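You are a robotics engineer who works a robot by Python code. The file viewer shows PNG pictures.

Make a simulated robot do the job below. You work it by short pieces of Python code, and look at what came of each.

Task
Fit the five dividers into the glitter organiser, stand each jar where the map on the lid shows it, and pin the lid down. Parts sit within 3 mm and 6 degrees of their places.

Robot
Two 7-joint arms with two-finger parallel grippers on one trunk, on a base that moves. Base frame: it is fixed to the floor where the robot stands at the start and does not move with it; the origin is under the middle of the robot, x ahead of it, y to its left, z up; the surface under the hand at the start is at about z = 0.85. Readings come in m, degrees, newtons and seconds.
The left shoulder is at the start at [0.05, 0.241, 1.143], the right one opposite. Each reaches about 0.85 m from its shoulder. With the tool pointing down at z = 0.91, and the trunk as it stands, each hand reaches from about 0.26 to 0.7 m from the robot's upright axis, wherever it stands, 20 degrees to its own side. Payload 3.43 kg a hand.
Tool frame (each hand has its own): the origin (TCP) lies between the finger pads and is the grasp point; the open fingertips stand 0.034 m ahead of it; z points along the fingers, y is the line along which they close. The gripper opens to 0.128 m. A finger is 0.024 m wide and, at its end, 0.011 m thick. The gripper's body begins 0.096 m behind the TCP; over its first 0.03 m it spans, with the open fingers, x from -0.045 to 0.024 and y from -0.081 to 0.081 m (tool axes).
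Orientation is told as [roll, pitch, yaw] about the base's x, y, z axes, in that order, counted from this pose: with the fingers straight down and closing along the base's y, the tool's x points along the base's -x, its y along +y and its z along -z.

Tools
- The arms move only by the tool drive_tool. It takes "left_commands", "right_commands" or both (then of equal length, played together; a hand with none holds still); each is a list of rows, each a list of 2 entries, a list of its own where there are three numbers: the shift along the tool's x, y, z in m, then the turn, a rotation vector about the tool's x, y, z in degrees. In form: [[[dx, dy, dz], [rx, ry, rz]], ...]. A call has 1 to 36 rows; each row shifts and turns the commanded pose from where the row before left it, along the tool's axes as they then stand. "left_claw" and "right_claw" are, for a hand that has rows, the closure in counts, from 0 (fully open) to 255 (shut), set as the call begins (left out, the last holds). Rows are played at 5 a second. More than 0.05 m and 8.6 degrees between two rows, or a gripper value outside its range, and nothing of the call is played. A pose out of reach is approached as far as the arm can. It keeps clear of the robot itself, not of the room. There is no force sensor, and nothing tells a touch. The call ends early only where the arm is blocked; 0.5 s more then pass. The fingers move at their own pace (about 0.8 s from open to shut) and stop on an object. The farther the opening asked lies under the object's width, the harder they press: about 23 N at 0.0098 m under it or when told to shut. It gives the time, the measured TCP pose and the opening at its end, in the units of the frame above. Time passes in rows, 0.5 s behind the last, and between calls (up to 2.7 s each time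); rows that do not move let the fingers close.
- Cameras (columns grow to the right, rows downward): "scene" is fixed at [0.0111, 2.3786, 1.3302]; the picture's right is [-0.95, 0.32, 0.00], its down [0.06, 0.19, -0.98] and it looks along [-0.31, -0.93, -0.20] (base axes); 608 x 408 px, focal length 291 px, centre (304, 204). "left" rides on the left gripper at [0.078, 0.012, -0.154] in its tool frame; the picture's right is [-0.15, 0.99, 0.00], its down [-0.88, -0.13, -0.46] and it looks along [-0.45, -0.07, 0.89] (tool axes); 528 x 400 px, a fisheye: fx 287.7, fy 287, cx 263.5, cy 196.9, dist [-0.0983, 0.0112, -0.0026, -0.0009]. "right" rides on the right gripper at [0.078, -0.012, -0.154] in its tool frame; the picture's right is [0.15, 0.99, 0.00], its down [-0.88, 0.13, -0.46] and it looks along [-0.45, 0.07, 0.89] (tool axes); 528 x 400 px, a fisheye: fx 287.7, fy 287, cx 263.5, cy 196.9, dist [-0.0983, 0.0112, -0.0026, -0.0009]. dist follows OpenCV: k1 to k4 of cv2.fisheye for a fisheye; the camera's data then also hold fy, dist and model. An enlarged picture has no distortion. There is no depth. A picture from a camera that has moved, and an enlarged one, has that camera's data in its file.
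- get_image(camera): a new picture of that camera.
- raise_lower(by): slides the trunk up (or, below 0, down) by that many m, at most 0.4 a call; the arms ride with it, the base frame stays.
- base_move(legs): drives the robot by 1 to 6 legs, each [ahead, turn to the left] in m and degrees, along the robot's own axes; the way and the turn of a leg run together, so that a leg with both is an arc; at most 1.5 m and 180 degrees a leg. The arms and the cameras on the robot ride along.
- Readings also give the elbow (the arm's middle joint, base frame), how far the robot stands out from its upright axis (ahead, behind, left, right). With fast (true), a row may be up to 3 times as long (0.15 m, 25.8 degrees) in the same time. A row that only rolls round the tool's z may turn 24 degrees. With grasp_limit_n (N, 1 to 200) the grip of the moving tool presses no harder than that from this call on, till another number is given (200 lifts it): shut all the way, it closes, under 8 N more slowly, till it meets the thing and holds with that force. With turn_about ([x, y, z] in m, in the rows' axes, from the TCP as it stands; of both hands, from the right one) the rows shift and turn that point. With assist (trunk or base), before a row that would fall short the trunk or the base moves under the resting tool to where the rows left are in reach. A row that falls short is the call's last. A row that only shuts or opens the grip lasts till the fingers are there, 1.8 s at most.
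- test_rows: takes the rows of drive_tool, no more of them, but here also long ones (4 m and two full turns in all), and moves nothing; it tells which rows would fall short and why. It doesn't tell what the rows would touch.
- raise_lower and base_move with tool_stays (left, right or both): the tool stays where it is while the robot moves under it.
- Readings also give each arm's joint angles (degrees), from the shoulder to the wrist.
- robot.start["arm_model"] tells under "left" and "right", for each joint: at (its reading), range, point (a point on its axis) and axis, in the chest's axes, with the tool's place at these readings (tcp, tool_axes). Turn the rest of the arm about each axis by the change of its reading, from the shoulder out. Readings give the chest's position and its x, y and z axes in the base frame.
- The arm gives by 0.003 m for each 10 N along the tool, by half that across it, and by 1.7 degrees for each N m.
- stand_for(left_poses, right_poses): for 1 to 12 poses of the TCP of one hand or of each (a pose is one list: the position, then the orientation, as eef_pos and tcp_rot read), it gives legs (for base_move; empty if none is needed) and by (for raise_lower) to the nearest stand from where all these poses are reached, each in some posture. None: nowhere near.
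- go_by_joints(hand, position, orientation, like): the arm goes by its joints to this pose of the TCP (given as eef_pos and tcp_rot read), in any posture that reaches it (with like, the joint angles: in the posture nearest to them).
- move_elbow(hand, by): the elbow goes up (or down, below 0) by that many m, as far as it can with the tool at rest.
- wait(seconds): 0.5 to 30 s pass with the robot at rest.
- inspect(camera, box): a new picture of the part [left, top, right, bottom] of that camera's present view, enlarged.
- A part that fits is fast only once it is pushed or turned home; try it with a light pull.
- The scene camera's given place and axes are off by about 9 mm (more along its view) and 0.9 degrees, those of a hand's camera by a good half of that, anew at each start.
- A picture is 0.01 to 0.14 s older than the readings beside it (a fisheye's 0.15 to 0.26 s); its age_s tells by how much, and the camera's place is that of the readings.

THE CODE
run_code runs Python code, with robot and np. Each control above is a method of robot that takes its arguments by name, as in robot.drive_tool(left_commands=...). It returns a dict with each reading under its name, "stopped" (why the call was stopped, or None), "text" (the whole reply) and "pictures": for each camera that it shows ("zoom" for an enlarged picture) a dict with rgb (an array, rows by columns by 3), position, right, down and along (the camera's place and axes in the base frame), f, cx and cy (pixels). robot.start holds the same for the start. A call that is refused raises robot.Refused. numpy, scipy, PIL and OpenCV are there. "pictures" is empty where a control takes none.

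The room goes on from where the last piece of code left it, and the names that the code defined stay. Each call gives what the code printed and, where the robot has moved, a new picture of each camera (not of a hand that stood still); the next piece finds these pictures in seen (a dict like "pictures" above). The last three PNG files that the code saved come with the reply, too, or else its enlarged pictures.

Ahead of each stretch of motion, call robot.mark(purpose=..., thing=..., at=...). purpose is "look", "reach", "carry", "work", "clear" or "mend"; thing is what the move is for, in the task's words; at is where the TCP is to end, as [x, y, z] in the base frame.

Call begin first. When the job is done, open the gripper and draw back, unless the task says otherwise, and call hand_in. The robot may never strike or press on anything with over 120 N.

Request:
begin()

```text
The code runs in /workdir/runs/start0.
t: 0.0
left_eef_pos: [0.371, 0.2377, 1.0712]
left_tcp_rot: [-0.1, 0.0, 0.1]
left_opening: 0.1278
left_joint angles: [96.5, 52.9, -65.0, 115.2, 107.7, -115.2, 67.2]
left_elbow: [0.247, 0.4786, 1.175]
right_eef_pos: [0.5936, -0.1416, 1.1703]
right_tcp_rot: [-0.1, 0.0, 0.0]
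right_opening: 0.1284
right_joint angles: [116.3, -5.3, -95.0, 8.4, -78.4, 114.6, -164.9]
right_elbow: [0.3251, -0.1935, 1.2762]
trunk travel left (down, up): [-0.314, 0.087]
robot x, y, heading: [0.0026, -0.0022, 0.0]
stands out: [0.638, 0.28, 0.546, 0.296]
chest position: [-0.0004, -0.0004, 1.1437]
chest axes: [[1.0, 0.0, 0.0], [0.0, 1.0, 0.0], [0.0, 0.0, 1.0]]
at 0 s; pictures: scene, right, left
```

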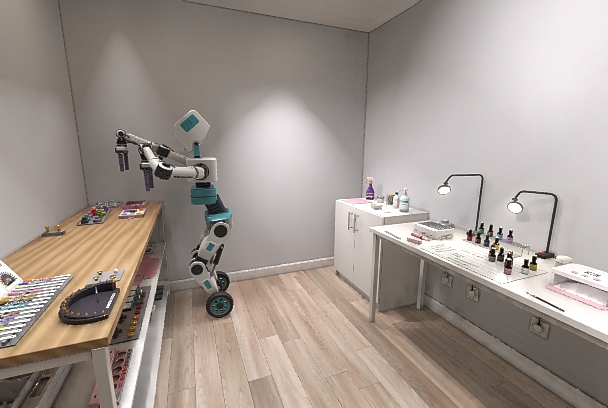

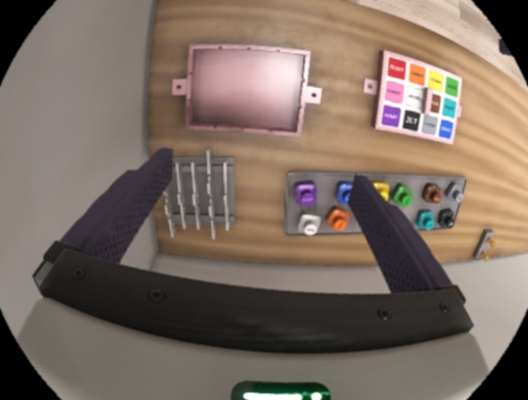

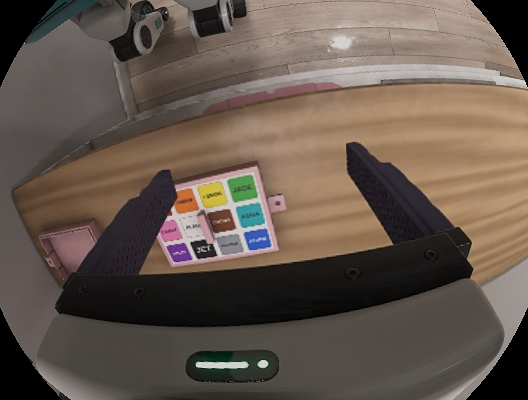

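```python
import numpy as np, cv2, json
from PIL import Image
print(robot.start.keys())
for k,v in robot.start.items():
    if k not in('pictures','text'): print(k,v)
for c,p in robot.start['pictures'].items():
    print(c,{k:v for k,v in p.items() if k!='rgb'})
Z={}
def zoom(cam,box,name):
    r=robot.inspect(camera=cam,box=box)
    p=r['pictures']['zoom']; Z[name]=p
    Image.fromarray(p['rgb']).save(name+'.png')
    print(name,p['rgb'].shape,{k:v for k,v in p.items() if k!='rgb'})
    return p
zoom('right',[160,20,335,155],'a_box');zoom('right',[140,135,260,250],'a_rack');zoom('right',[355,35,480,155],'a_lid')
```

```text
dict_keys(['stopped', 'text', 't', 'left_eef_pos', 'left_tcp_rot', 'left_opening', 'left_joint angles', 'left_elbow', 'right_eef_pos', 'right_tcp_rot', 'right_opening', 'right_joint angles', 'right_elbow', 'trunk travel left (down, up)', 'robot x, y, heading', 'stands out', 'chest position', 'chest axes', 'pictures', 'arm_model'])
stopped None
t 0.0
left_eef_pos [0.371, 0.2377, 1.0712]
left_tcp_rot [-0.1, 0.0, 0.1]
left_opening 0.1278
left_joint angles [96.5, 52.9, -65.0, 115.2, 107.7, -115.2, 67.2]
left_elbow [0.247, 0.4786, 1.175]
right_eef_pos [0.5936, -0.1416, 1.1703]
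right_tcp_rot [-0.1, 0.0, 0.0]
right_opening 0.1284
right_joint angles [116.3, -5.3, -95.0, 8.4, -78.4, 114.6, -164.9]
right_elbow [0.3251, -0.1935, 1.2762]
trunk travel left (down, up) [-0.314, 0.087]
robot x, y, heading [0.0026, -0.0022, 0.0]
stands out [0.638, 0.28, 0.546, 0.296]
chest position [-0.0004, -0.0004, 1.1437]
chest axes [[1.0, 0.0, 0.0], [0.0, 1.0, 0.0], [0.0, 0.0, 1.0]]
arm_model {'left': {'at': [96.48, 52.86, -64.96, 115.17, 107.7, -115.17, 67.22], 'range': [[-66.0, 170.0], [-23.0, 147.0], [-147.0, 147.0], [2.0, 144.0], [-164.0, 164.0], [-115.0, 115.0], [-172.0, 172.0]], 'point': [[0.05, 0.1767, 0.0], [0.05, 0.2411, 0.0], [0.1058, 0.3153, 0.0063], [0.2494, 0.4773, 0.0312], [0.2996, 0.4071, 0.0775], [0.3713, 0.2369, 0.1643], [0.3713, 0.2369, 0.1093]], 'axis': [[0.0, -1.0, 0.0], [-0.1129, 0.0, 0.9936], [-0.5998, -0.7972, -0.0681], [0.4376, -0.2555, -0.8621], [-0.3512, 0.834, -0.4255], [-0.9216, -0.3881, 0.0], [-0.0001, 0.0002, 1.0]], 'slides': [False, False, False, False, False, False, False], 'tcp': [0.3713, 0.2369, -0.0717], 'tool_axes': [[-1.0, -0.001, -0.0001], [-0.001, 1.0, -0.0002], [0.0001, -0.0002, -1.0]]}, 'right': {'at': [116.25, -5.27, -95.03, 8.41, -78.43, 114.62, -164.9], 'range': [[-66.0, 170.0], [-23.0, 147.0], [-147.0, 147.0], [2.0, 144.0], [-164.0, 164.0], [-115.0, 115.0], [-172.0, 172.0]], 'point': [[0.05, -0.1768, 0.0], [0.05, -0.2412, 0.0], [0.1331, -0.2326, 0.041], [0.326, -0.1928, 0.1342], [0.4137, -0.1895, 0.1779], [0.5926, -0.1414, 0.2633], [0.5927, -0.1414, 0.2083]], 'axis': [[0.0, -1.0, 0.0], [0.4423, 0.0, -0.8969], [0.8931, 0.0918, 0.4404], [-0.4478, 0.0872, 0.8899], [0.8771, 0.236, 0.4183], [-0.2598, 0.9657, 0.0], [0.0018, 0.0005, -1.0]], 'slides': [False, False, False, False, False, False, False], 'tcp': [0.593, -0.1413, 0.0273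], 'tool_axes': [[-1.0, 0.0007, -0.0018], [0.0007, 1.0, 0.0005], [0.0018, 0.0005, -1.0]]}}
scene {'position': array([0.0111, 2.3786, 1.3302]), 'right': array([-0.9489,  0.3156,  0.    ]), 'down': array([ 0.0634,  0.1906, -0.9796]), 'along': array([-0.3091, -0.9296, -0.2009]), 'f': 290.7, 'cx': 304.0, 'cy': 204.0, 'age_s': 0.031}
right {'position': array([ 0.516 , -0.1538,  1.3238]), 'right': array([-0.1447,  0.9894,  0.0012]), 'down': array([0.8799, 0.1281, 0.4575]), 'along': array([ 0.4525,  0.0673, -0.8892]), 'f': 287.7, 'cx': 263.5, 'cy': 196.9, 'fy': 287.0, 'dist': array([-0.0983,  0.0112, -0.0026, -0.0009]), 'model': 'fisheye', 'age_s': 0.186}
left {'position': array([0.2937, 0.2484, 1.2254]), 'right': array([1.456e-01, 9.894e-01, 8.000e-04]), 'down': array([ 0.8808, -0.1301,  0.4552]), 'along': array([ 0.4505, -0.0656, -0.8904]), 'f': 287.7, 'cx': 263.5, 'cy': 196.9, 'fy': 287.0, 'dist': array([-0.0983,  0.0112, -0.0026, -0.0009]), 'model': 'fisheye', 'age_s': 0.228}
a_box (528, 528, 3) {'position': array([ 0.516 , -0.1538,  1.3238]), 'right': array([-0.1447,  0.9894,  0.0012]), 'down': array([0.8799, 0.1281, 0.4575]), 'along': array([ 0.4525,  0.0673, -0.8892]), 'f': 672.8, 'cx': 317.8, 'cy': 585.9, 'age_s': 0.186}
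a_rack (528, 528, 3) {'position': array([ 0.516 , -0.1538,  1.3238]), 'right': array([-0.1447,  0.9894,  0.0012]), 'down': array([0.8799, 0.1281, 0.4575]), 'along': array([ 0.4525,  0.0673, -0.8892]), 'f': 1132.8, 'cx': 541.9, 'cy': 283.8, 'age_s': 0.186}
a_lid (528, 528, 3) {'position': array([ 0.516 , -0.1538,  1.3238]), 'right': array([-0.1447,  0.9894,  0.0012]), 'down': array([0.8799, 0.1281, 0.4575]), 'along': array([ 0.4525,  0.0673, -0.8892]), 'f': 509.7, 'cx': -171.5, 'cy': 565.3, 'age_s': 0.186}
at 0 s; pictures: a_box.png, a_rack.png, a_lid.png
```

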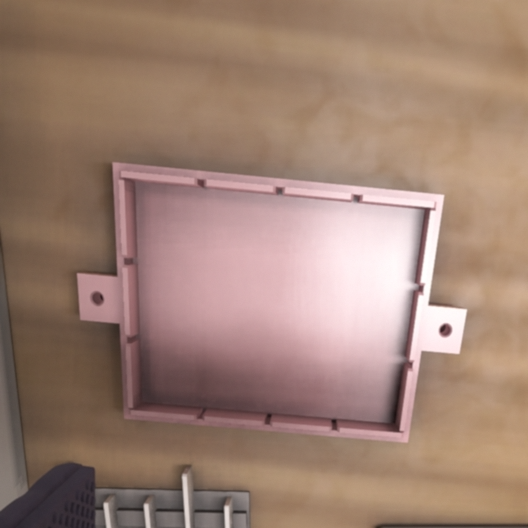

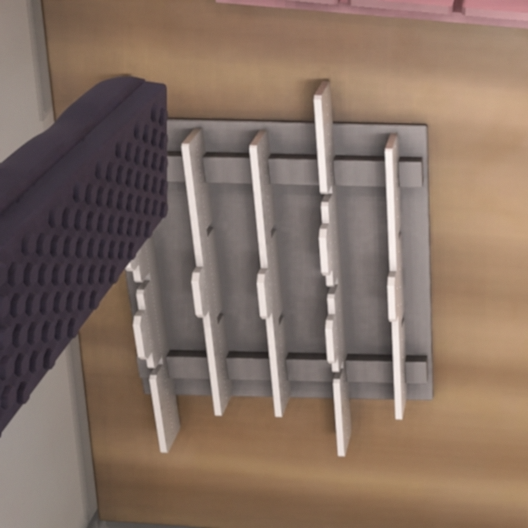

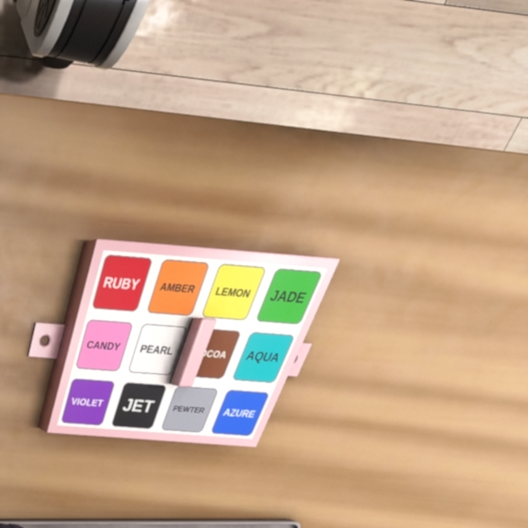

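```python
zoom('right',[275,150,375,250],'a_jars1');zoom('right',[365,150,470,250],'a_jars2');zoom('right',[460,215,515,275],'a_pins')
```

```text
a_jars1 (528, 528, 3) {'position': array([ 0.516 , -0.1538,  1.3238]), 'right': array([-0.1447,  0.9894,  0.0012]), 'down': array([0.8799, 0.1281, 0.4575]), 'along': array([ 0.4525,  0.0673, -0.8892]), 'f': 1383.1, 'cx': -55.8, 'cy': 247.0, 'age_s': 0.186}
a_jars2 (528, 528, 3) {'position': array([ 0.516 , -0.1538,  1.3238]), 'right': array([-0.1447,  0.9894,  0.0012]), 'down': array([0.8799, 0.1281, 0.4575]), 'along': array([ 0.4525,  0.0673, -0.8892]), 'f': 885.6, 'cx': -330.8, 'cy': 250.2, 'age_s': 0.186}
a_pins (528, 528, 3) {'position': array([ 0.516 , -0.1538,  1.3238]), 'right': array([-0.1447,  0.9894,  0.0012]), 'down': array([0.8799, 0.1281, 0.4575]), 'along': array([ 0.4525,  0.0673, -0.8892]), 'f': 825.2, 'cx': -721.9, 'cy': 35.9, 'age_s': 0.186}
at 0 s; pictures: a_jars1.png, a_jars2.png, a_pins.png
```

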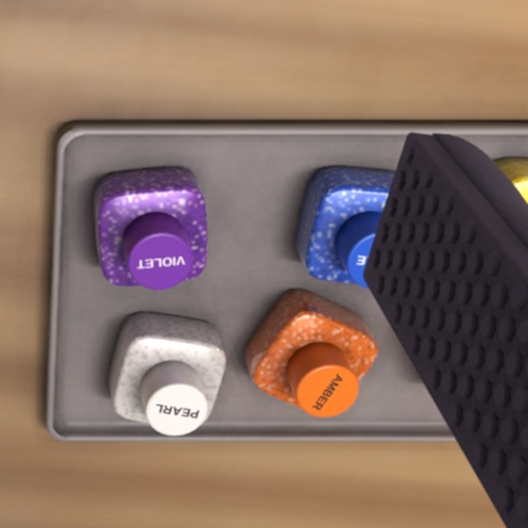

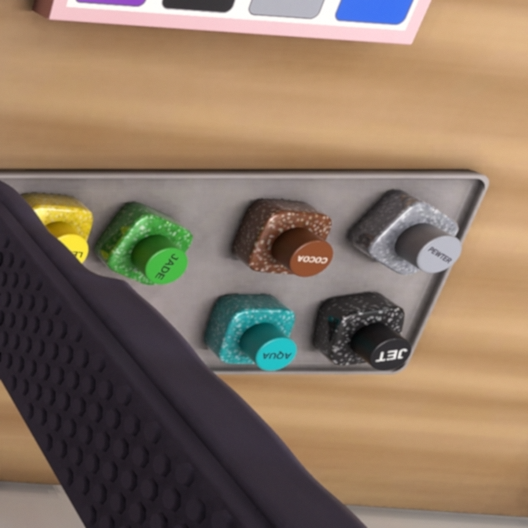

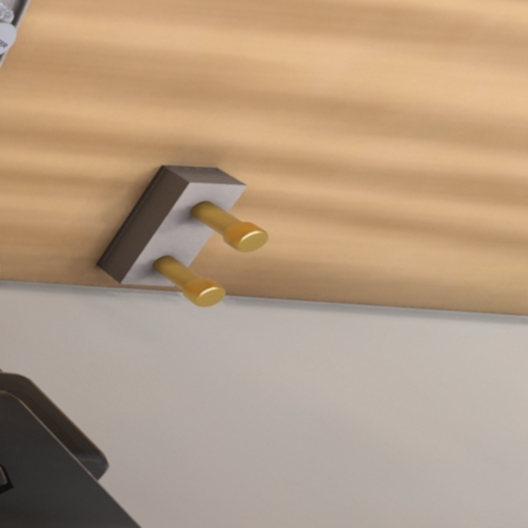

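```python
zoom('scene',[70,170,170,250],'s_1');zoom('scene',[20,200,90,260],'s_pins');zoom('left',[150,140,300,290],'l_lid')
```

```text
s_1 (408, 608, 3) {'position': array([0.0111, 2.3786, 1.3302]), 'right': array([-0.9489,  0.3156,  0.    ]), 'down': array([ 0.0634,  0.1906, -0.9796]), 'along': array([-0.3091, -0.9296, -0.2009]), 'f': 1482.6, 'cx': 1242.4, 'cy': 173.4, 'age_s': 0.031}
s_pins (408, 608, 3) {'position': array([0.0111, 2.3786, 1.3302]), 'right': array([-0.9489,  0.3156,  0.    ]), 'down': array([ 0.0634,  0.1906, -0.9796]), 'along': array([-0.3091, -0.9296, -0.2009]), 'f': 1976.9, 'cx': 1997.2, 'cy': 27.2, 'age_s': 0.031}
l_lid (528, 528, 3) {'position': array([0.2937, 0.2484, 1.2254]), 'right': array([1.456e-01, 9.894e-01, 8.000e-04]), 'down': array([ 0.8808, -0.1301,  0.4552]), 'along': array([ 0.4505, -0.0656, -0.8904]), 'f': 903.7, 'cx': 405.1, 'cy': 195.9, 'age_s': 0.228}
at 0 s; pictures: s_1.png, s_pins.png, l_lid.png
```

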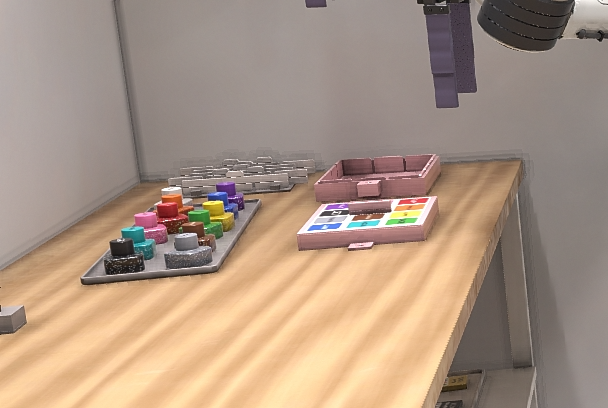

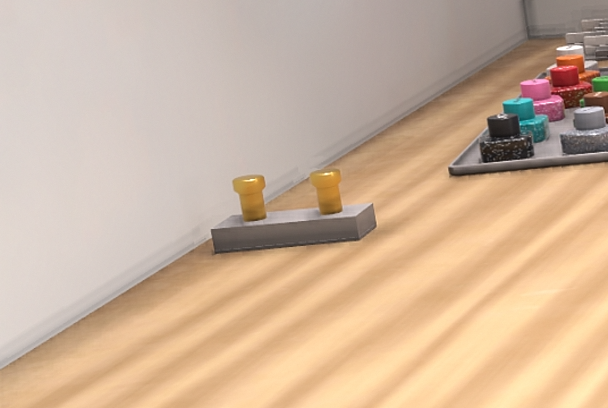

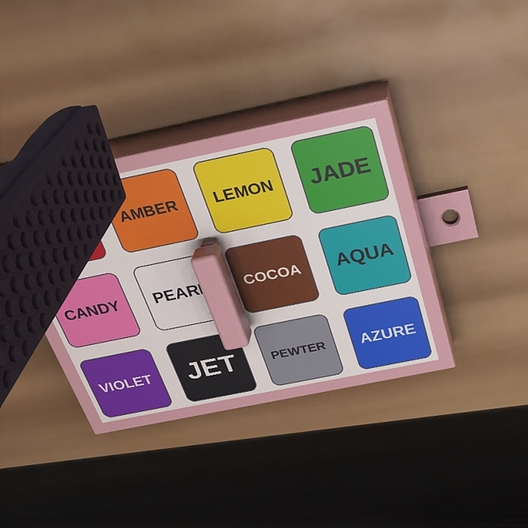

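```python
from scipy.spatial.transform import Rotation as Rot
np.set_printoptions(precision=4,suppress=True,linewidth=160)
def ray(p,uv):
    u,v=uv
    if p.get('model')=='fisheye':
        K=np.array([[p['f'],0,p['cx']],[0,p['fy'],p['cy']],[0,0,1]])
        x,y=cv2.fisheye.undistortPoints(np.array([[[u,v]]],float),K,np.array(p['dist'],float)).ravel()
    else:
        x,y=(u-p['cx'])/p['f'],(v-p['cy'])/p['f']
    d=np.array(p['right'])*x+np.array(p['down'])*y+np.array(p['along'])
    return np.array(p['position'],float),d/np.linalg.norm(d)
def onz(p,uv,z):
    o,d=ray(p,uv); return o+d*(z-o[2])/d[2]
def proj(p,X):
    X=np.atleast_2d(np.array(X,float))-np.array(p['position'])
    c=np.stack([X@np.array(p['right']),X@np.array(p['down']),X@np.array(p['along'])],1)
    if p.get('model')=='fisheye':
        r=np.hypot(c[:,0],c[:,1]); th=np.arctan2(r,c[:,2]); k=p['dist']
        td=th*(1+k[0]*th**2+k[1]*th**4+k[2]*th**6+k[3]*th**8)
        s=td/np.maximum(r,1e-12)
        return np.stack([p['f']*c[:,0]*s+p['cx'],p['fy']*c[:,1]*s+p['cy']],1)
    return np.stack([p['f']*c[:,0]/c[:,2]+p['cx'],p['f']*c[:,1]/c[:,2]+p['cy']],1)
def tri(obs):
    A=np.zeros((3,3));b=np.zeros(3);rs=[ray(p,uv) for p,uv in obs]
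    for o,d in rs:
        M=np.eye(3)-np.outer(d,d);A+=M;b+=M@o
    X=np.linalg.solve(A,b)
    return X,[round(float(np.linalg.norm(np.cross(X-o,d)))*1000,2) for o,d in rs]
print('lid corner JADE',tri([(Z['a_lid'],(339,259)),(Z['l_lid'],(386,97))]))
print('lid corner AZURE',tri([(Z['a_lid'],(257,446)),(Z['l_lid'],(455,366))]))
print('lid corner VIOLET',tri([(Z['a_lid'],(48,432)),(Z['l_lid'],(97,434))]))
print('lid hole',tri([(Z['a_lid'],(295,358)),(Z['l_lid'],(451,216))]))
for uv in [(113,163),(445,195),(408,441),(123,417),(97,297),(446,329)]: print('box',onz(Z['a_box'],uv,0.885))
for uv in [(98,240),(339,259),(257,446),(48,432)]: print('lid',onz(Z['a_lid'],uv,0.87))
print(onz(Z['a_lid'],(44,340),0.853),onz(Z['a_lid'],(295,358),0.853))
for uv in [(322,88),(341,455),(390,145),(399,418),(257,142),(278,416),(189,142),(218,414),(163,451)]: print('div',onz(Z['a_rack'],uv,0.88))
for uv in [(160,260),(177,410),(328,390)]: print('jar',onz(Z['a_jars1'],uv,0.885))
for uv in [(166,266),(313,258),(439,252),(276,354),(391,354)]: print('jar',onz(Z['a_jars2'],uv,0.885))
print(tri([(Z['a_pins'],(254,239)),(Z['s_pins'],(325,173))]),tri([(Z['a_pins'],(210,296)),(Z['s_pins'],(249,179))]))
```

```text
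lid corner JADE (array([0.4279, 0.223 , 0.8743]), [3.38, 3.38])
lid corner AZURE (array([0.5696, 0.2347, 0.875 ]), [3.63, 3.63])
lid corner VIOLET (array([0.5853, 0.0497, 0.8737]), [2.59, 2.59])
lid hole (array([0.4968, 0.2426, 0.8577]), [3.7, 3.7])
box [ 0.4949 -0.271   0.885 ]
box [ 0.4833 -0.0854  0.885 ]
box [ 0.6242 -0.0772  0.885 ]
box [ 0.6355 -0.2636  0.885 ]
box [ 0.5654 -0.28    0.885 ]
box [ 0.5527 -0.0684  0.885 ]
lid [0.4447 0.0417 0.87  ]
lid [0.4297 0.2291 0.87  ]
lid [0.573  0.2425 0.87  ]
lid [0.588  0.0532 0.87  ]
[0.517  0.0313 0.853 ] [0.4994 0.2498 0.853 ]
div [ 0.6665 -0.2211  0.88  ]
div [ 0.8467 -0.2018  0.88  ]
div [ 0.6869 -0.1919  0.88  ]
div [ 0.8216 -0.1763  0.88  ]
div [ 0.6935 -0.2464  0.88  ]
div [ 0.8286 -0.2325  0.88  ]
div [ 0.6976 -0.2742  0.88  ]
div [ 0.8315 -0.2603  0.88  ]
div [ 0.8565 -0.2859  0.88  ]
jar [ 0.7333 -0.0433  0.885 ]
jar [ 0.7955 -0.023   0.885 ]
jar [0.7784 0.0314 0.885 ]
jar [0.7089 0.1575 0.885 ]
jar [0.6922 0.2371 0.885 ]
jar [0.6785 0.305  0.885 ]
jar [0.756  0.2458 0.885 ]
jar [0.7461 0.3135 0.885 ]
(array([0.787 , 0.5351, 0.9037]), [1.02, 1.02]) (array([0.8357, 0.5375, 0.9043]), [0.18, 0.18])
at 0 s; pictures: none, as the robot has not moved
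```

```python
zoom('scene',[90,100,290,330],'s_robot');zoom('left',[20,0,280,180],'l_floor')
L=robot.start['pictures']['left'];R_=robot.start['pictures']['right']
for uv in [(12,187),(100,132),(200,108),(300,95),(400,85),(480,83)]: print('edge',onz(L,uv,0.85))
for uv in [(152,5),(148,100),(150,200),(155,252),(250,262),(440,264)]: print('edge R',onz(R_,uv,0.85))
print(robot.stand_for(right_poses=[[0.76,-0.29,0.92,0,0,6],[0.76,-0.18,0.92,0,0,6],[0.56,-0.17,0.92,0,0,94],[0.56,-0.17,0.92,0,0,4]]))
print(robot.stand_for(right_poses=[[0.76,-0.29,0.92,0,0,6],[0.8,-0.02,0.92,0,0,6],[0.56,-0.17,0.92,0,0,94],[0.56,-0.17,0.92,0,0,4]],left_poses=[[0.75,0.31,0.92,0,0,0],[0.6,-0.24,0.92,0,0,0]]))
print(robot.stand_for(right_poses=[[0.76,-0.29,0.92,0,0,6],[0.8,-0.02,0.92,0,0,6],[0.56,-0.17,0.92,0,0,4],[0.75,0.31,0.92,0,0,0]]))
```

```text
s_robot (408, 608, 3) {'position': array([0.0111, 2.3786, 1.3302]), 'right': array([-0.9489,  0.3156,  0.    ]), 'down': array([ 0.0634,  0.1906, -0.9796]), 'along': array([-0.3091, -0.9296, -0.2009]), 'f': 515.7, 'cx': 506.2, 'cy': 184.5, 'age_s': 0.031}
l_floor (528, 528, 3) {'position': array([0.2937, 0.2484, 1.2254]), 'right': array([0.1456, 0.9894, 0.0008]), 'down': array([ 0.8808, -0.1301,  0.4552]), 'along': array([ 0.4505, -0.0656, -0.8904]), 'f': 238.0, 'cx': 510.3, 'cy': 510.3, 'age_s': 0.228}
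edge [ 0.3741 -0.3461  0.85  ]
edge [ 0.3345 -0.0137  0.85  ]
edge [0.3387 0.1562 0.85  ]
edge [0.3419 0.2899 0.85  ]
edge [0.3341 0.4398 0.85  ]
edge [0.3188 0.6237 0.85  ]
edge R [ 0.4109 -0.3656  0.85  ]
edge R [ 0.5959 -0.3473  0.85  ]
edge R [ 0.7967 -0.3415  0.85  ]
edge R [ 0.9307 -0.3395  0.85  ]
edge R [ 0.9177 -0.1238  0.85  ]
edge R [0.8918 0.388  0.85  ]
{'stopped': None, 'text': 'legs: [[0.0, 60.0]]\nby: 0.0', 'legs': [[0.0, 60.0]], 'by': 0.0, 'pictures': {}}
{'stopped': None, 'text': 'legs: None\nby: None', 'legs': None, 'by': None, 'pictures': {}}
{'stopped': None, 'text': 'legs: None\nby: None', 'legs': None, 'by': None, 'pictures': {}}
at 0 s; pictures: scene, s_robot.png, l_floor.png
```

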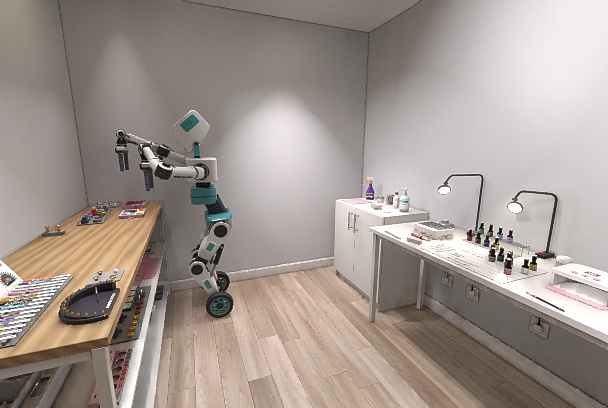

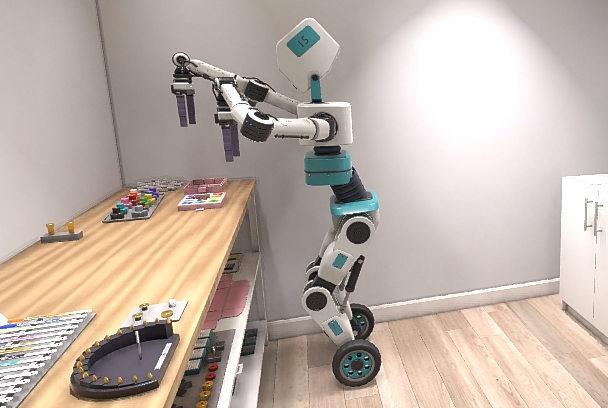

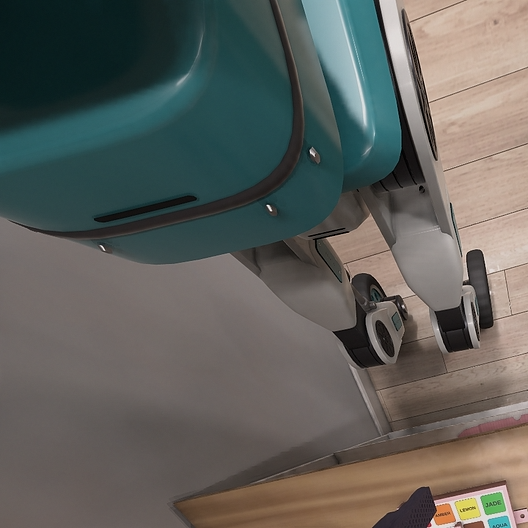

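```python
S=robot.start['pictures']['scene']
for uv in [(262,341),(300,337),(400,326),(560,305)]: print('floor/wall',onz(Z['s_robot'],uv,0.0))
for uv in [(392,432),(372,385)]: print('floor/wall L',onz(Z['l_floor'],uv,0.0))
for uv in [(256,179),(122,188),(170,407),(0,266)]: print('table',onz(Z['s_robot'],uv,0.85))
def ony(p,uv,y):
    o,d=ray(p,uv); return o+d*(y-o[1])/d[1]
print('knee',ony(Z['s_robot'],(301,298),0.17),'wheel',ony(Z['s_robot'],(333,363),0.19),'waist',ony(Z['s_robot'],(304,170),0.1),'head',ony(Z['s_robot'],(277,45),0.1))
print('knee',tri([(Z['s_robot'],(301,298)),(Z['l_floor'],(460,350))]))
zoom('right',[60,0,200,140],'a_wall');zoom('scene',[140,180,200,310],'s_wall');zoom('right',[110,200,210,290],'a_corner')
```

```text
floor/wall [ 0.4369 -0.3481 -0.    ]
floor/wall [ 0.2526 -0.3313  0.    ]
floor/wall [-0.2616 -0.2901  0.    ]
floor/wall [-1.2061 -0.2587  0.    ]
floor/wall L [ 0.3977 -0.3576  0.    ]
floor/wall L [ 0.1877 -0.3717  0.    ]
table [ 0.3908 -0.3565  0.85  ]
table [ 0.9326 -0.3132  0.85  ]
table [0.2705 1.5676 0.85  ]
table [0.8647 0.7461 0.85  ]
knee [0.1908 0.17   0.4223] wheel [0.0823 0.19   0.1114] waist [0.1428 0.1    0.9571] head [0.2051 0.1    1.4604]
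knee (array([0.1848, 0.1219, 0.4048]), [10.03, 10.03])
a_wall (528, 528, 3) {'position': array([ 0.516 , -0.1538,  1.3238]), 'right': array([-0.1447,  0.9894,  0.0012]), 'down': array([0.8799, 0.1281, 0.4575]), 'along': array([ 0.4525,  0.0673, -0.8892]), 'f': 436.6, 'cx': 628.0, 'cy': 613.3, 'age_s': 0.186}
s_wall (408, 608, 3) {'position': array([0.0111, 2.3786, 1.3302]), 'right': array([-0.9489,  0.3156,  0.    ]), 'down': array([ 0.0634,  0.1906, -0.9796]), 'along': array([-0.3091, -0.9296, -0.2009]), 'f': 912.4, 'cx': 724.6, 'cy': 75.3, 'age_s': 0.031}
a_corner (528, 528, 3) {'position': array([ 0.516 , -0.1538,  1.3238]), 'right': array([-0.1447,  0.9894,  0.0012]), 'down': array([0.8799, 0.1281, 0.4575]), 'along': array([ 0.4525,  0.0673, -0.8892]), 'f': 1144.9, 'cx': 743.8, 'cy': 31.3, 'age_s': 0.186}
at 0 s; pictures: a_wall.png, s_wall.png, a_corner.png
```

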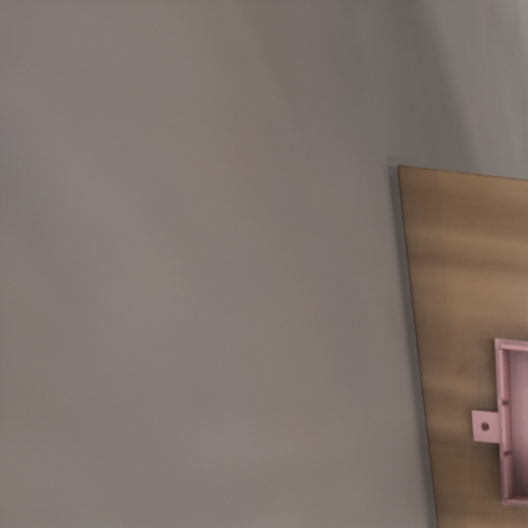

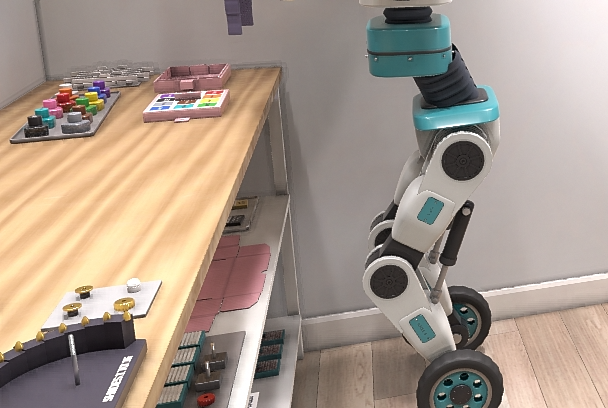

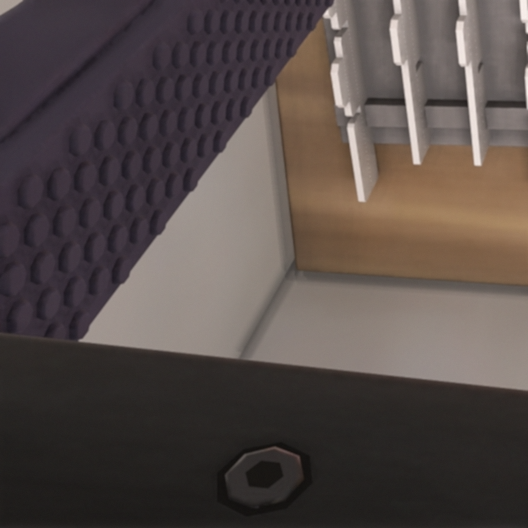

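```python
for uv in [(42,0),(50,100),(80,340),(99,520)]: print('table end',onz(Z['a_rack'],uv,0.85))
for uv in [(398,166),(415,340),(436,525)]: print('table end',onz(Z['a_wall'],uv,0.85))
print('corner',onz(Z['a_corner'],(296,270),0.85),onz(Z['a_corner'],(525,284),0.85))
for uv in [(290,272),(243,357)]:
    o,d=ray(Z['a_corner'],uv); print('azim',np.degrees(np.arctan2(d[1],d[0])))
o,d=ray(Z['a_corner'],(296,270)); print('azim table corner',np.degrees(np.arctan2(d[1],d[0])))
# gripper rail ends in tool frame
def Rtool(rpy):
    return Rot.from_euler('xyz',rpy,degrees=True).as_matrix()@np.diag([-1.,1,-1])
Rt=Rtool(robot.start['right_tcp_rot']);pt=np.array(robot.start['right_eef_pos'])
for uv in [(33,275),(40,295),(57,250),(472,325),(463,300),(456,288),(170,150),(356,176)]:
    o,d=ray(R_,uv);o=Rt.T@(o-pt);d=Rt.T@d
    print(uv,'x=.024:',o+d*(0.024-o[0])/d[0],' z=-.096:',o+d*(-0.096-o[2])/d[2],' z=.034:',o+d*(0.034-o[2])/d[2])
zoom('scene',[105,120,175,200],'s_hands');zoom('right',[20,220,120,320],'a_railL');zoom('scene',[70,180,110,225],'s_corner')
```

```text
table end [ 0.6556 -0.3432  0.85  ]
table end [ 0.6991 -0.3421  0.85  ]
table end [ 0.8194 -0.334   0.85  ]
table end [ 0.9291 -0.3285  0.85  ]
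table end [ 0.386  -0.3579  0.85  ]
table end [ 0.5048 -0.3534  0.85  ]
table end [ 0.6791 -0.3437  0.85  ]
corner [ 0.9291 -0.3286  0.85  ] [ 0.9212 -0.21    0.85  ]
azim -23.20865415665043
azim -23.24330615725257
azim table corner -22.930142972130067
(33, 275) x=.024: [ 0.024  -0.0714 -0.1159]  z=-.096: [-0.0044 -0.1026 -0.096 ]  z=.034: [-0.1899 -0.3064  0.034 ]
(40, 295) x=.024: [ 0.024  -0.0642 -0.1215]  z=-.096: [-0.0188 -0.1054 -0.096 ]  z=.034: [-0.2369 -0.3157  0.034 ]
(57, 250) x=.024: [ 0.024  -0.0691 -0.1022]  z=-.096: [ 0.0175 -0.076  -0.096 ]  z=.034: [-0.1184 -0.2196  0.034 ]
(472, 325) x=.024: [ 0.024   0.0632 -0.1196]  z=-.096: [-0.0133  0.1159 -0.096 ]  z=.034: [-0.2188  0.4061  0.034 ]
(463, 300) x=.024: [ 0.024   0.0656 -0.1072]  z=-.096: [ 0.011   0.0845 -0.096 ]  z=.034: [-0.1395  0.3037  0.034 ]
(456, 288) x=.024: [ 0.024   0.0656 -0.1005]  z=-.096: [ 0.0194  0.0723 -0.096 ]  z=.034: [-0.1122  0.2639  0.034 ]
(170, 150) x=.024: [ 0.024  -0.0576 -0.0049]  z=-.096: [ 0.0569 -0.0299 -0.096 ]  z=.034: [ 0.01   -0.0695  0.034 ]
(356, 176) x=.024: [ 0.024   0.0502 -0.0064]  z=-.096: [ 0.0567  0.012  -0.096 ]  z=.034: [0.0093 0.0674 0.034 ]
s_hands (408, 608, 3) {'position': array([0.0111, 2.3786, 1.3302]), 'right': array([-0.9489,  0.3156,  0.    ]), 'down': array([ 0.0634,  0.1906, -0.9796]), 'along': array([-0.3091, -0.9296, -0.2009]), 'f': 1482.6, 'cx': 1140.4, 'cy': 428.4, 'age_s': 0.031}
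a_railL (528, 528, 3) {'position': array([ 0.516 , -0.1538,  1.3238]), 'right': array([-0.1447,  0.9894,  0.0012]), 'down': array([0.8799, 0.1281, 0.4575]), 'along': array([ 0.4525,  0.0673, -0.8892]), 'f': 523.4, 'cx': 822.7, 'cy': 31.5, 'age_s': 0.186}
s_corner (408, 608, 3) {'position': array([0.0111, 2.3786, 1.3302]), 'right': array([-0.9489,  0.3156,  0.    ]), 'down': array([ 0.0634,  0.1906, -0.9796]), 'along': array([-0.3091, -0.9296, -0.2009]), 'f': 2635.8, 'cx': 2244.3, 'cy': 217.6, 'age_s': 0.031}
at 0 s; pictures: s_hands.png, a_railL.png, s_corner.png
```

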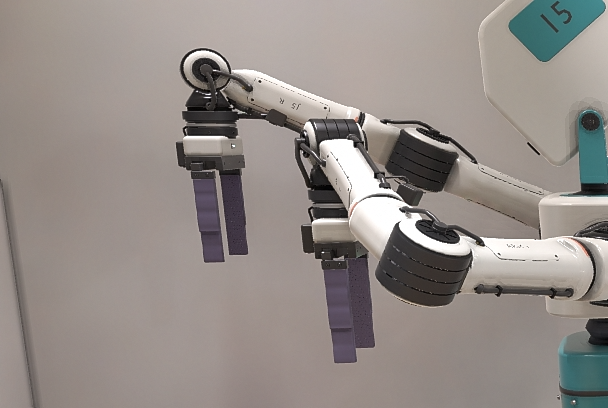

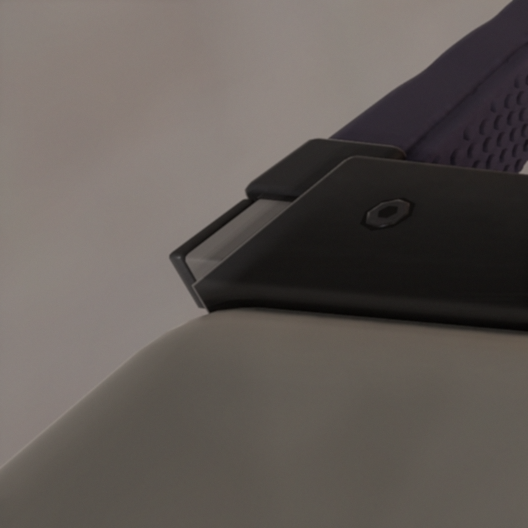

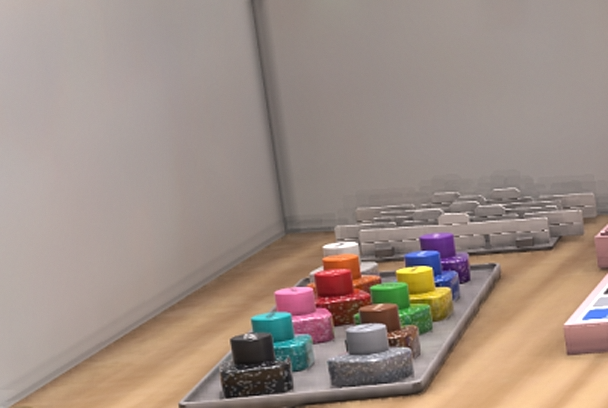

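```python
ch=np.array(robot.start['chest position'])
am=robot.start['arm_model']
print('R wrist',proj(Z['s_hands'],np.array(am['right']['point'][5])+ch),'seen ~(206,70)')
print('R tips',proj(Z['s_hands'],[pt+[0,0.07,-0.034],pt+[0,-0.07,-0.034]]),'seen (213,262),(238,254)')
pl=np.array(robot.start['left_eef_pos'])
print('L tips',proj(Z['s_hands'],[pl+[0,0.07,-0.034],pl+[0,-0.07,-0.034]]),'seen (345,362),(365,347)')
for uv in [(445,352),(480,348),(360,368),(398,362),(485,328),(470,250),(492,325)]:
    print(uv,[onz(Z['l_floor'],uv,z) for z in (0.41,0.11)])
zoom('scene',[160,200,250,325],'s_legs');zoom('left',[90,0,260,130],'l_legs')
print(robot.test_rows(right_commands=[[[0.1,0.1,0.1],[0,0,90]]])['text'])
```

```text
R wrist [[210.7406  70.3121]] seen ~(206,70)
R tips [[220.2725 261.7709]
 [244.2018 253.8847]] seen (213,262),(238,254)
L tips [[352.6114 361.2077]
 [371.0942 345.8213]] seen (345,362),(365,347)
(445, 352) [array([0.1739, 0.0772, 0.41  ]), array([0.1299, 0.0142, 0.11  ])]
(480, 348) [array([0.1792, 0.1786, 0.41  ]), array([0.137 , 0.1529, 0.11  ])]
(360, 368) [array([ 0.1759, -0.1811,  0.41  ]), array([ 0.1325, -0.3391,  0.11  ])]
(398, 362) [array([ 0.1777, -0.065 ,  0.41  ]), array([ 0.1351, -0.1803,  0.11  ])]
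(485, 328) [array([0.136 , 0.2016, 0.41  ]), array([0.078 , 0.1844, 0.11  ])]
(470, 250) [array([-0.022,  0.195,  0.41 ]), array([-0.1381,  0.1754,  0.11  ])]
(492, 325) [array([0.1323, 0.2219, 0.41  ]), array([0.0729, 0.2122, 0.11  ])]
s_legs (408, 608, 3) {'position': array([0.0111, 2.3786, 1.3302]), 'right': array([-0.9489,  0.3156,  0.    ]), 'down': array([ 0.0634,  0.1906, -0.9796]), 'along': array([-0.3091, -0.9296, -0.2009]), 'f': 948.9, 'cx': 627.1, 'cy': 13.1, 'age_s': 0.031}
l_legs (528, 528, 3) {'position': array([0.2937, 0.2484, 1.2254]), 'right': array([0.1456, 0.9894, 0.0008]), 'down': array([ 0.8808, -0.1301,  0.4552]), 'along': array([ 0.4505, -0.0656, -0.8904]), 'f': 513.6, 'cx': 534.2, 'cy': 629.1, 'age_s': 0.228}
every row is in reach
at 0 s; pictures: scene, s_legs.png, l_legs.png
```

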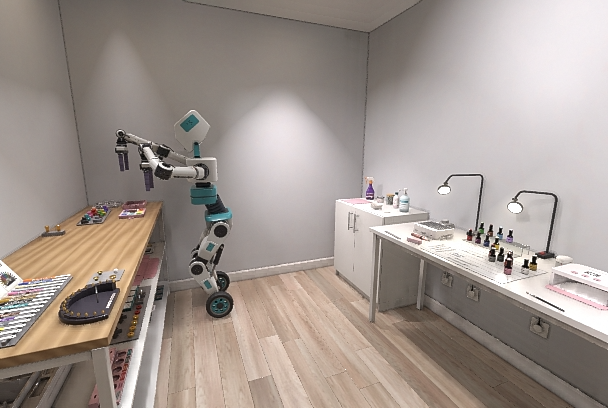

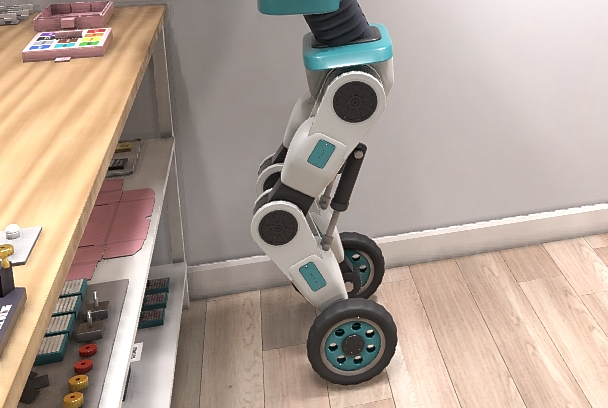

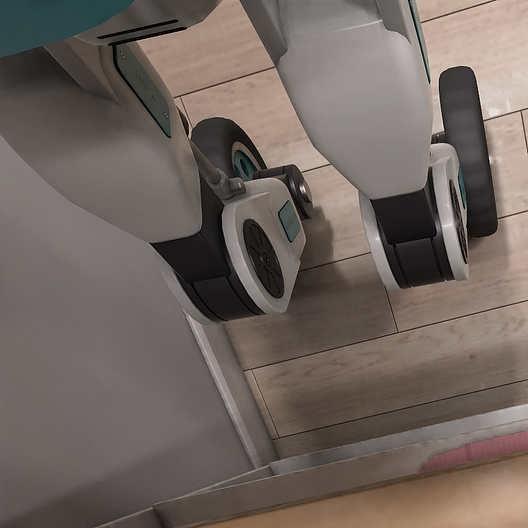

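```python
zoom('right',[130,130,200,200],'a_tipL');zoom('right',[330,155,400,225],'a_tipR');zoom('right',[168,35,250,135],'a_boxL');zoom('right',[245,42,327,140],'a_boxR')
Z['a_full']=R_
POSE={'a':(np.array(robot.start['right_eef_pos']),robot.start['right_tcp_rot'])}
Image.fromarray(np.hstack([Z['a_tipL']['rgb'],Z['a_tipR']['rgb']])).save('v1.png')
Image.fromarray(np.hstack([Z['a_boxL']['rgb'],Z['a_boxR']['rgb']])).save('v2.png')
zoom('right',[360,45,470,150],'a_lid2')
```

```text
a_tipL (528, 528, 3) {'position': array([ 0.516 , -0.1538,  1.3238]), 'right': array([-0.1447,  0.9894,  0.0012]), 'down': array([0.8799, 0.1281, 0.4575]), 'along': array([ 0.4525,  0.0673, -0.8892]), 'f': 1743.7, 'cx': 920.8, 'cy': 484.5, 'age_s': 0.186}
a_tipR (528, 528, 3) {'position': array([ 0.516 , -0.1538,  1.3238]), 'right': array([-0.1447,  0.9894,  0.0012]), 'down': array([0.8799, 0.1281, 0.4575]), 'along': array([ 0.4525,  0.0673, -0.8892]), 'f': 1781.6, 'cx': -422.0, 'cy': 312.9, 'age_s': 0.186}
a_boxL (528, 528, 3) {'position': array([ 0.516 , -0.1538,  1.3238]), 'right': array([-0.1447,  0.9894,  0.0012]), 'down': array([0.8799, 0.1281, 0.4575]), 'along': array([ 0.4525,  0.0673, -0.8892]), 'f': 1093.2, 'cx': 516.4, 'cy': 768.8, 'age_s': 0.186}
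a_boxR (528, 528, 3) {'position': array([ 0.516 , -0.1538,  1.3238]), 'right': array([-0.1447,  0.9894,  0.0012]), 'down': array([0.8799, 0.1281, 0.4575]), 'along': array([ 0.4525,  0.0673, -0.8892]), 'f': 1210.1, 'cx': 150.6, 'cy': 772.3, 'age_s': 0.186}
a_lid2 (528, 528, 3) {'position': array([ 0.516 , -0.1538,  1.3238]), 'right': array([-0.1447,  0.9894,  0.0012]), 'down': array([0.8799, 0.1281, 0.4575]), 'along': array([ 0.4525,  0.0673, -0.8892]), 'f': 634.3, 'cx': -226.9, 'cy': 597.4, 'age_s': 0.186}
at 0 s; pictures: v1.png, v2.png, a_lid2.png
```

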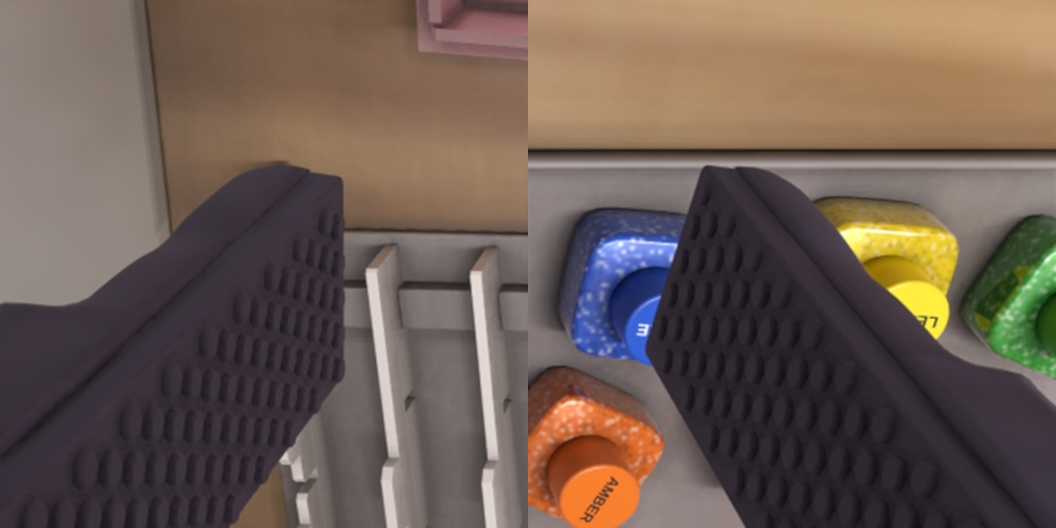

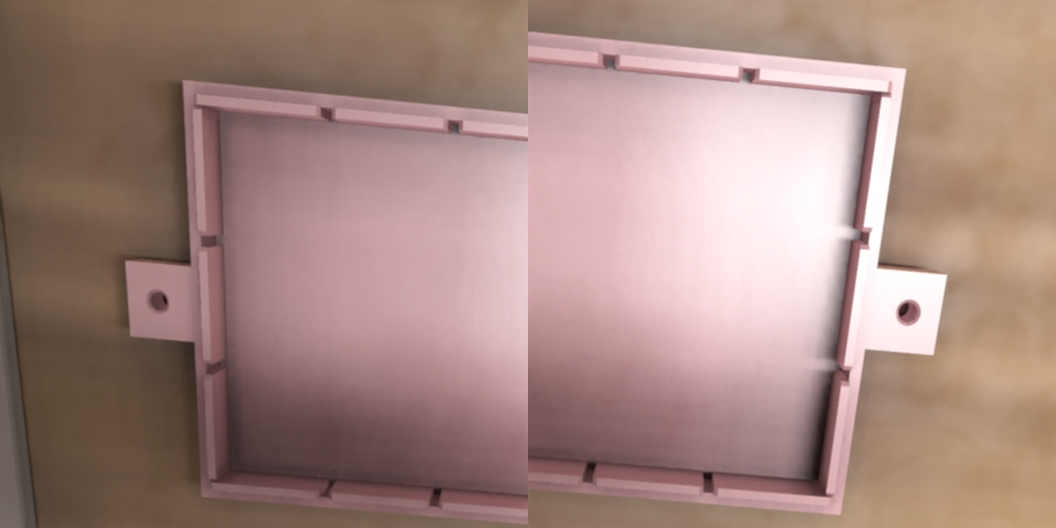

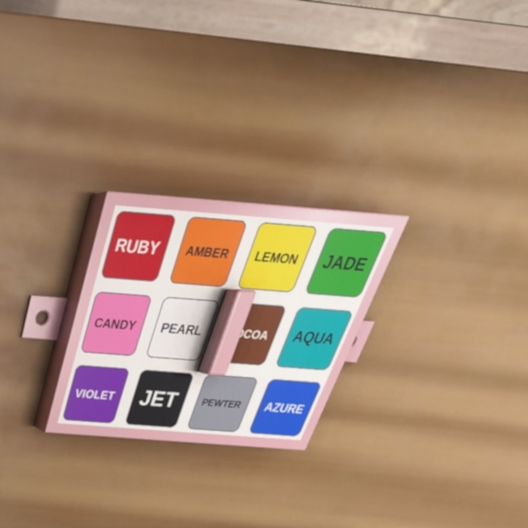

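```python
from scipy.optimize import least_squares
AM=am['right']
Q0=np.array(AM['at']);PT=np.array(AM['point']);AX=np.array(AM['axis']);RNG=np.array(AM['range'])
T0=np.array(AM['tcp']);RT0=np.array(AM['tool_axes']).T
def fk(q):
    Rm=np.eye(3);t=np.zeros(3);pts=[]
    for i in range(7):
        pts.append(Rm@PT[i]+t)
        Ri=Rot.from_rotvec(AX[i]/np.linalg.norm(AX[i])*np.radians(q[i]-Q0[i])).as_matrix()
        t=t+Rm@(PT[i]-Ri@PT[i]);Rm=Rm@Ri
    return Rm@T0+t,Rm@RT0,np.array(pts)
def Rz(a): return Rot.from_euler('z',a,degrees=True).as_matrix()
def ori(yaw,tilt=0,roll=0):
    # tilt>0: wrist leans to the camera side (tool +x)
    return Rz(yaw)@np.diag([-1.,1,-1])@Rot.from_euler('y',-tilt,degrees=True).as_matrix()@Rot.from_euler('x',roll,degrees=True).as_matrix()
print('check lean',-ori(0,20)[:,2], -ori(0,0,10)[:,2])
def iks(P,Rw,stand,n=12,seed=0):
    bx,by,h,cz=stand;Rb=Rz(h);p=Rb.T@(np.array(P)-[bx,by,cz]);Rr=Rb.T@Rw
    rng=np.random.default_rng(seed);out=[]
    for k in range(n):
        q0=np.array([rng.uniform(30,150),rng.uniform(0,100),rng.uniform(-130,130),rng.uniform(20,110),rng.uniform(-140,20),90,rng.uniform(-120,120)])
        def f(q):
            a,b,_=fk(q);return np.r_[(a-p)*1000,Rot.from_matrix(b@Rr.T).as_rotvec()*200,(q-q0)*1e-3]
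        lo=RNG[:,0].copy();lo[5]=0
        s=least_squares(f,q0,bounds=(lo,RNG[:,1]),max_nfev=60)
        if np.linalg.norm(s.fun[:6])<0.5: out.append((s.x,Rb@fk(s.x)[2][3]+[bx,by,cz]))
    return out
stand=(0.09,0.22,32,1.21)
for nm,P,Rw in [('longout',(0.76,-0.28,0.915),ori(-84,22)),('short2',(0.755,-0.267,0.915),ori(-174,-15)),('box-176',(0.56,-0.17,0.92),ori(-176.5)),('box-86',(0.52,-0.11,0.92),ori(-86.5)),('pearl',(0.795,-0.023,0.915),ori(-90)),('jet',(0.746,0.3135,0.915),ori(-90)),('lid',(0.51,0.14,0.915),ori(-175))]:
    o=iks(P,Rw,stand,6);print(nm,len(o))
    for q,e in o[:4]: print('   ',np.round(q),e)
```

```text
check lean [-0.342  -0.      0.9397] [-0.      0.1736  0.9848]
longout 6
    [ 115.   85. -136.   60. -100.   74.  -85.] [ 0.4614 -0.1948  1.2153]
    [  71.   27.   85.   60.  101.   74. -149.] [0.5585 0.0388 1.1233]
    [  99.   32.  117.   60.   51.   49. -141.] [0.5686 0.0213 1.2418]
    [ 109.   85. -128.   60. -101.   75.  -85.] [ 0.4604 -0.1956  1.2118]
short2 6
    [  98.   99. -110.   63.  -83.   64.  -11.] [ 0.4015 -0.2346  1.1994]
    [ 84.  37.  99.  63. 107.  79. -77.] [ 0.566 -0.004  1.18 ]
    [ 94.  39. 107.  63.  94.  71. -78.] [ 0.566  -0.0122  1.2187]
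    [ 80.  98. -97.  63. -78.  61. -11.] [ 0.4044 -0.2333  1.2119]
box-176 6
    [  98.  123. -104.  113.  -97.   85.   19.] [ 0.277  -0.2673  1.1847]
    [ 76.  11.  94. 113. 103.  94. -95.] [0.5495 0.1299 1.1384]
    [ 96.  14. 103. 113.  90.  75. -97.] [0.5599 0.1201 1.235 ]
    [ 82. 121. -97. 113. -91.  76.  20.] [ 0.2845 -0.2673  1.2269]
box-86 6
    [  92.  124. -102.  128.  -98.   82.  -57.] [ 0.2686 -0.2685  1.2013]
    [ 77. 123. -94. 128. -94.  73. -57.] [ 0.2785 -0.2664  1.2433]
    [ 149.   27.  123.  127.   44.   19. -164.] [ 0.4689 -0.0089  1.4345]
    [  90.  124. -102.  128.  -97.   81.  -57.] [ 0.2693 -0.2686  1.205 ]
pearl 6
    [  99.   68. -116.   63.  -78.   76.  -66.] [ 0.5215 -0.1258  1.2219]
    [  55.   65.  -47.   63. -107.   93.  -66.] [ 0.5125 -0.1253  1.1401]
    [  96.   10.  111.   63.   75.   73. -128.] [0.5547 0.1385 1.2319]
    [  98.   68. -115.   63.  -79.   76.  -65.] [ 0.5212 -0.1263  1.2199]
jet 6
    [ 100.   25. -128.   55.  -61.   69.  -36.] [0.5636 0.0958 1.2498]
    [ 69. -20.  55.  55. 122.  99. -84.] [0.4514 0.2669 1.1133]
    [ 94. -22. 114.  55.  74.  75. -88.] [0.4562 0.2826 1.2248]
    [ 88.  30. -98.  55. -86.  81. -33.] [0.5688 0.0748 1.1959]
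lid 3
    [ 113.   72. -129.  134.  -97.   73.   88.] [ 0.5051 -0.1466  1.2418]
    [  90.   75. -104.  134. -100.   80.   87.] [ 0.5001 -0.1555  1.2054]
    [  95.   75. -109.  134.  -99.   79.   87.] [ 0.5012 -0.1542  1.2124]
at 0 s; pictures: none, as the robot has not moved
```

```python
LAST={}
def keep(r):
    LAST.update({k:v for k,v in r.items() if k!='pictures'});return r
def show(r):
    print('t',r['t'],'stopped',r['stopped'],'\n pos',r['right_eef_pos'],'rot',r['right_tcp_rot'],'open',r['right_opening'],'\n q',r['right_joint angles'],'elbow',r['right_elbow'],'\n base',r['robot x, y, heading'],'chest',r['chest position'],'out',r['stands out'])
robot.mark(purpose='reach',thing='dividers',at=[0.594,-0.142,1.235])
r=keep(robot.raise_lower(by=0.065));print(r['text'])
zoom('scene',[160,200,250,325],'s_legs2')
```

```text
t: 1.3
left_eef_pos: [0.3719, 0.2371, 1.1353]
left_tcp_rot: [-0.1, 0.0, 0.1]
left_opening: 0.1278
left_joint angles: [96.2, 52.9, -64.9, 115.3, 107.5, -115.1, 67.2]
left_elbow: [0.2496, 0.4789, 1.2403]
right_eef_pos: [0.5932, -0.1407, 1.2359]
right_tcp_rot: [-0.1, 0.1, 0.0]
right_opening: 0.1284
right_joint angles: [115.7, -5.1, -88.7, 8.6, -84.7, 115.1, -164.7]
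right_elbow: [0.3238, -0.1939, 1.341]
trunk travel left (down, up): [-0.379, 0.022]
robot x, y, heading: [0.0026, -0.0022, 0.0]
stands out: [0.638, 0.28, 0.547, 0.296]
chest position: [0.0008, 0.0002, 1.2087]
chest axes: [[1.0, 0.0, -0.0002], [0.0, 1.0, 0.0], [0.0002, 0.0, 1.0]]
s_legs2 (408, 608, 3) {'position': array([0.0111, 2.3786, 1.3302]), 'right': array([-0.9489,  0.3156,  0.    ]), 'down': array([ 0.0634,  0.1906, -0.9796]), 'along': array([-0.3091, -0.9296, -0.2009]), 'f': 948.9, 'cx': 627.1, 'cy': 13.1, 'age_s': 0.038}
at 1 s; pictures: scene, right, left, s_legs2.png
```

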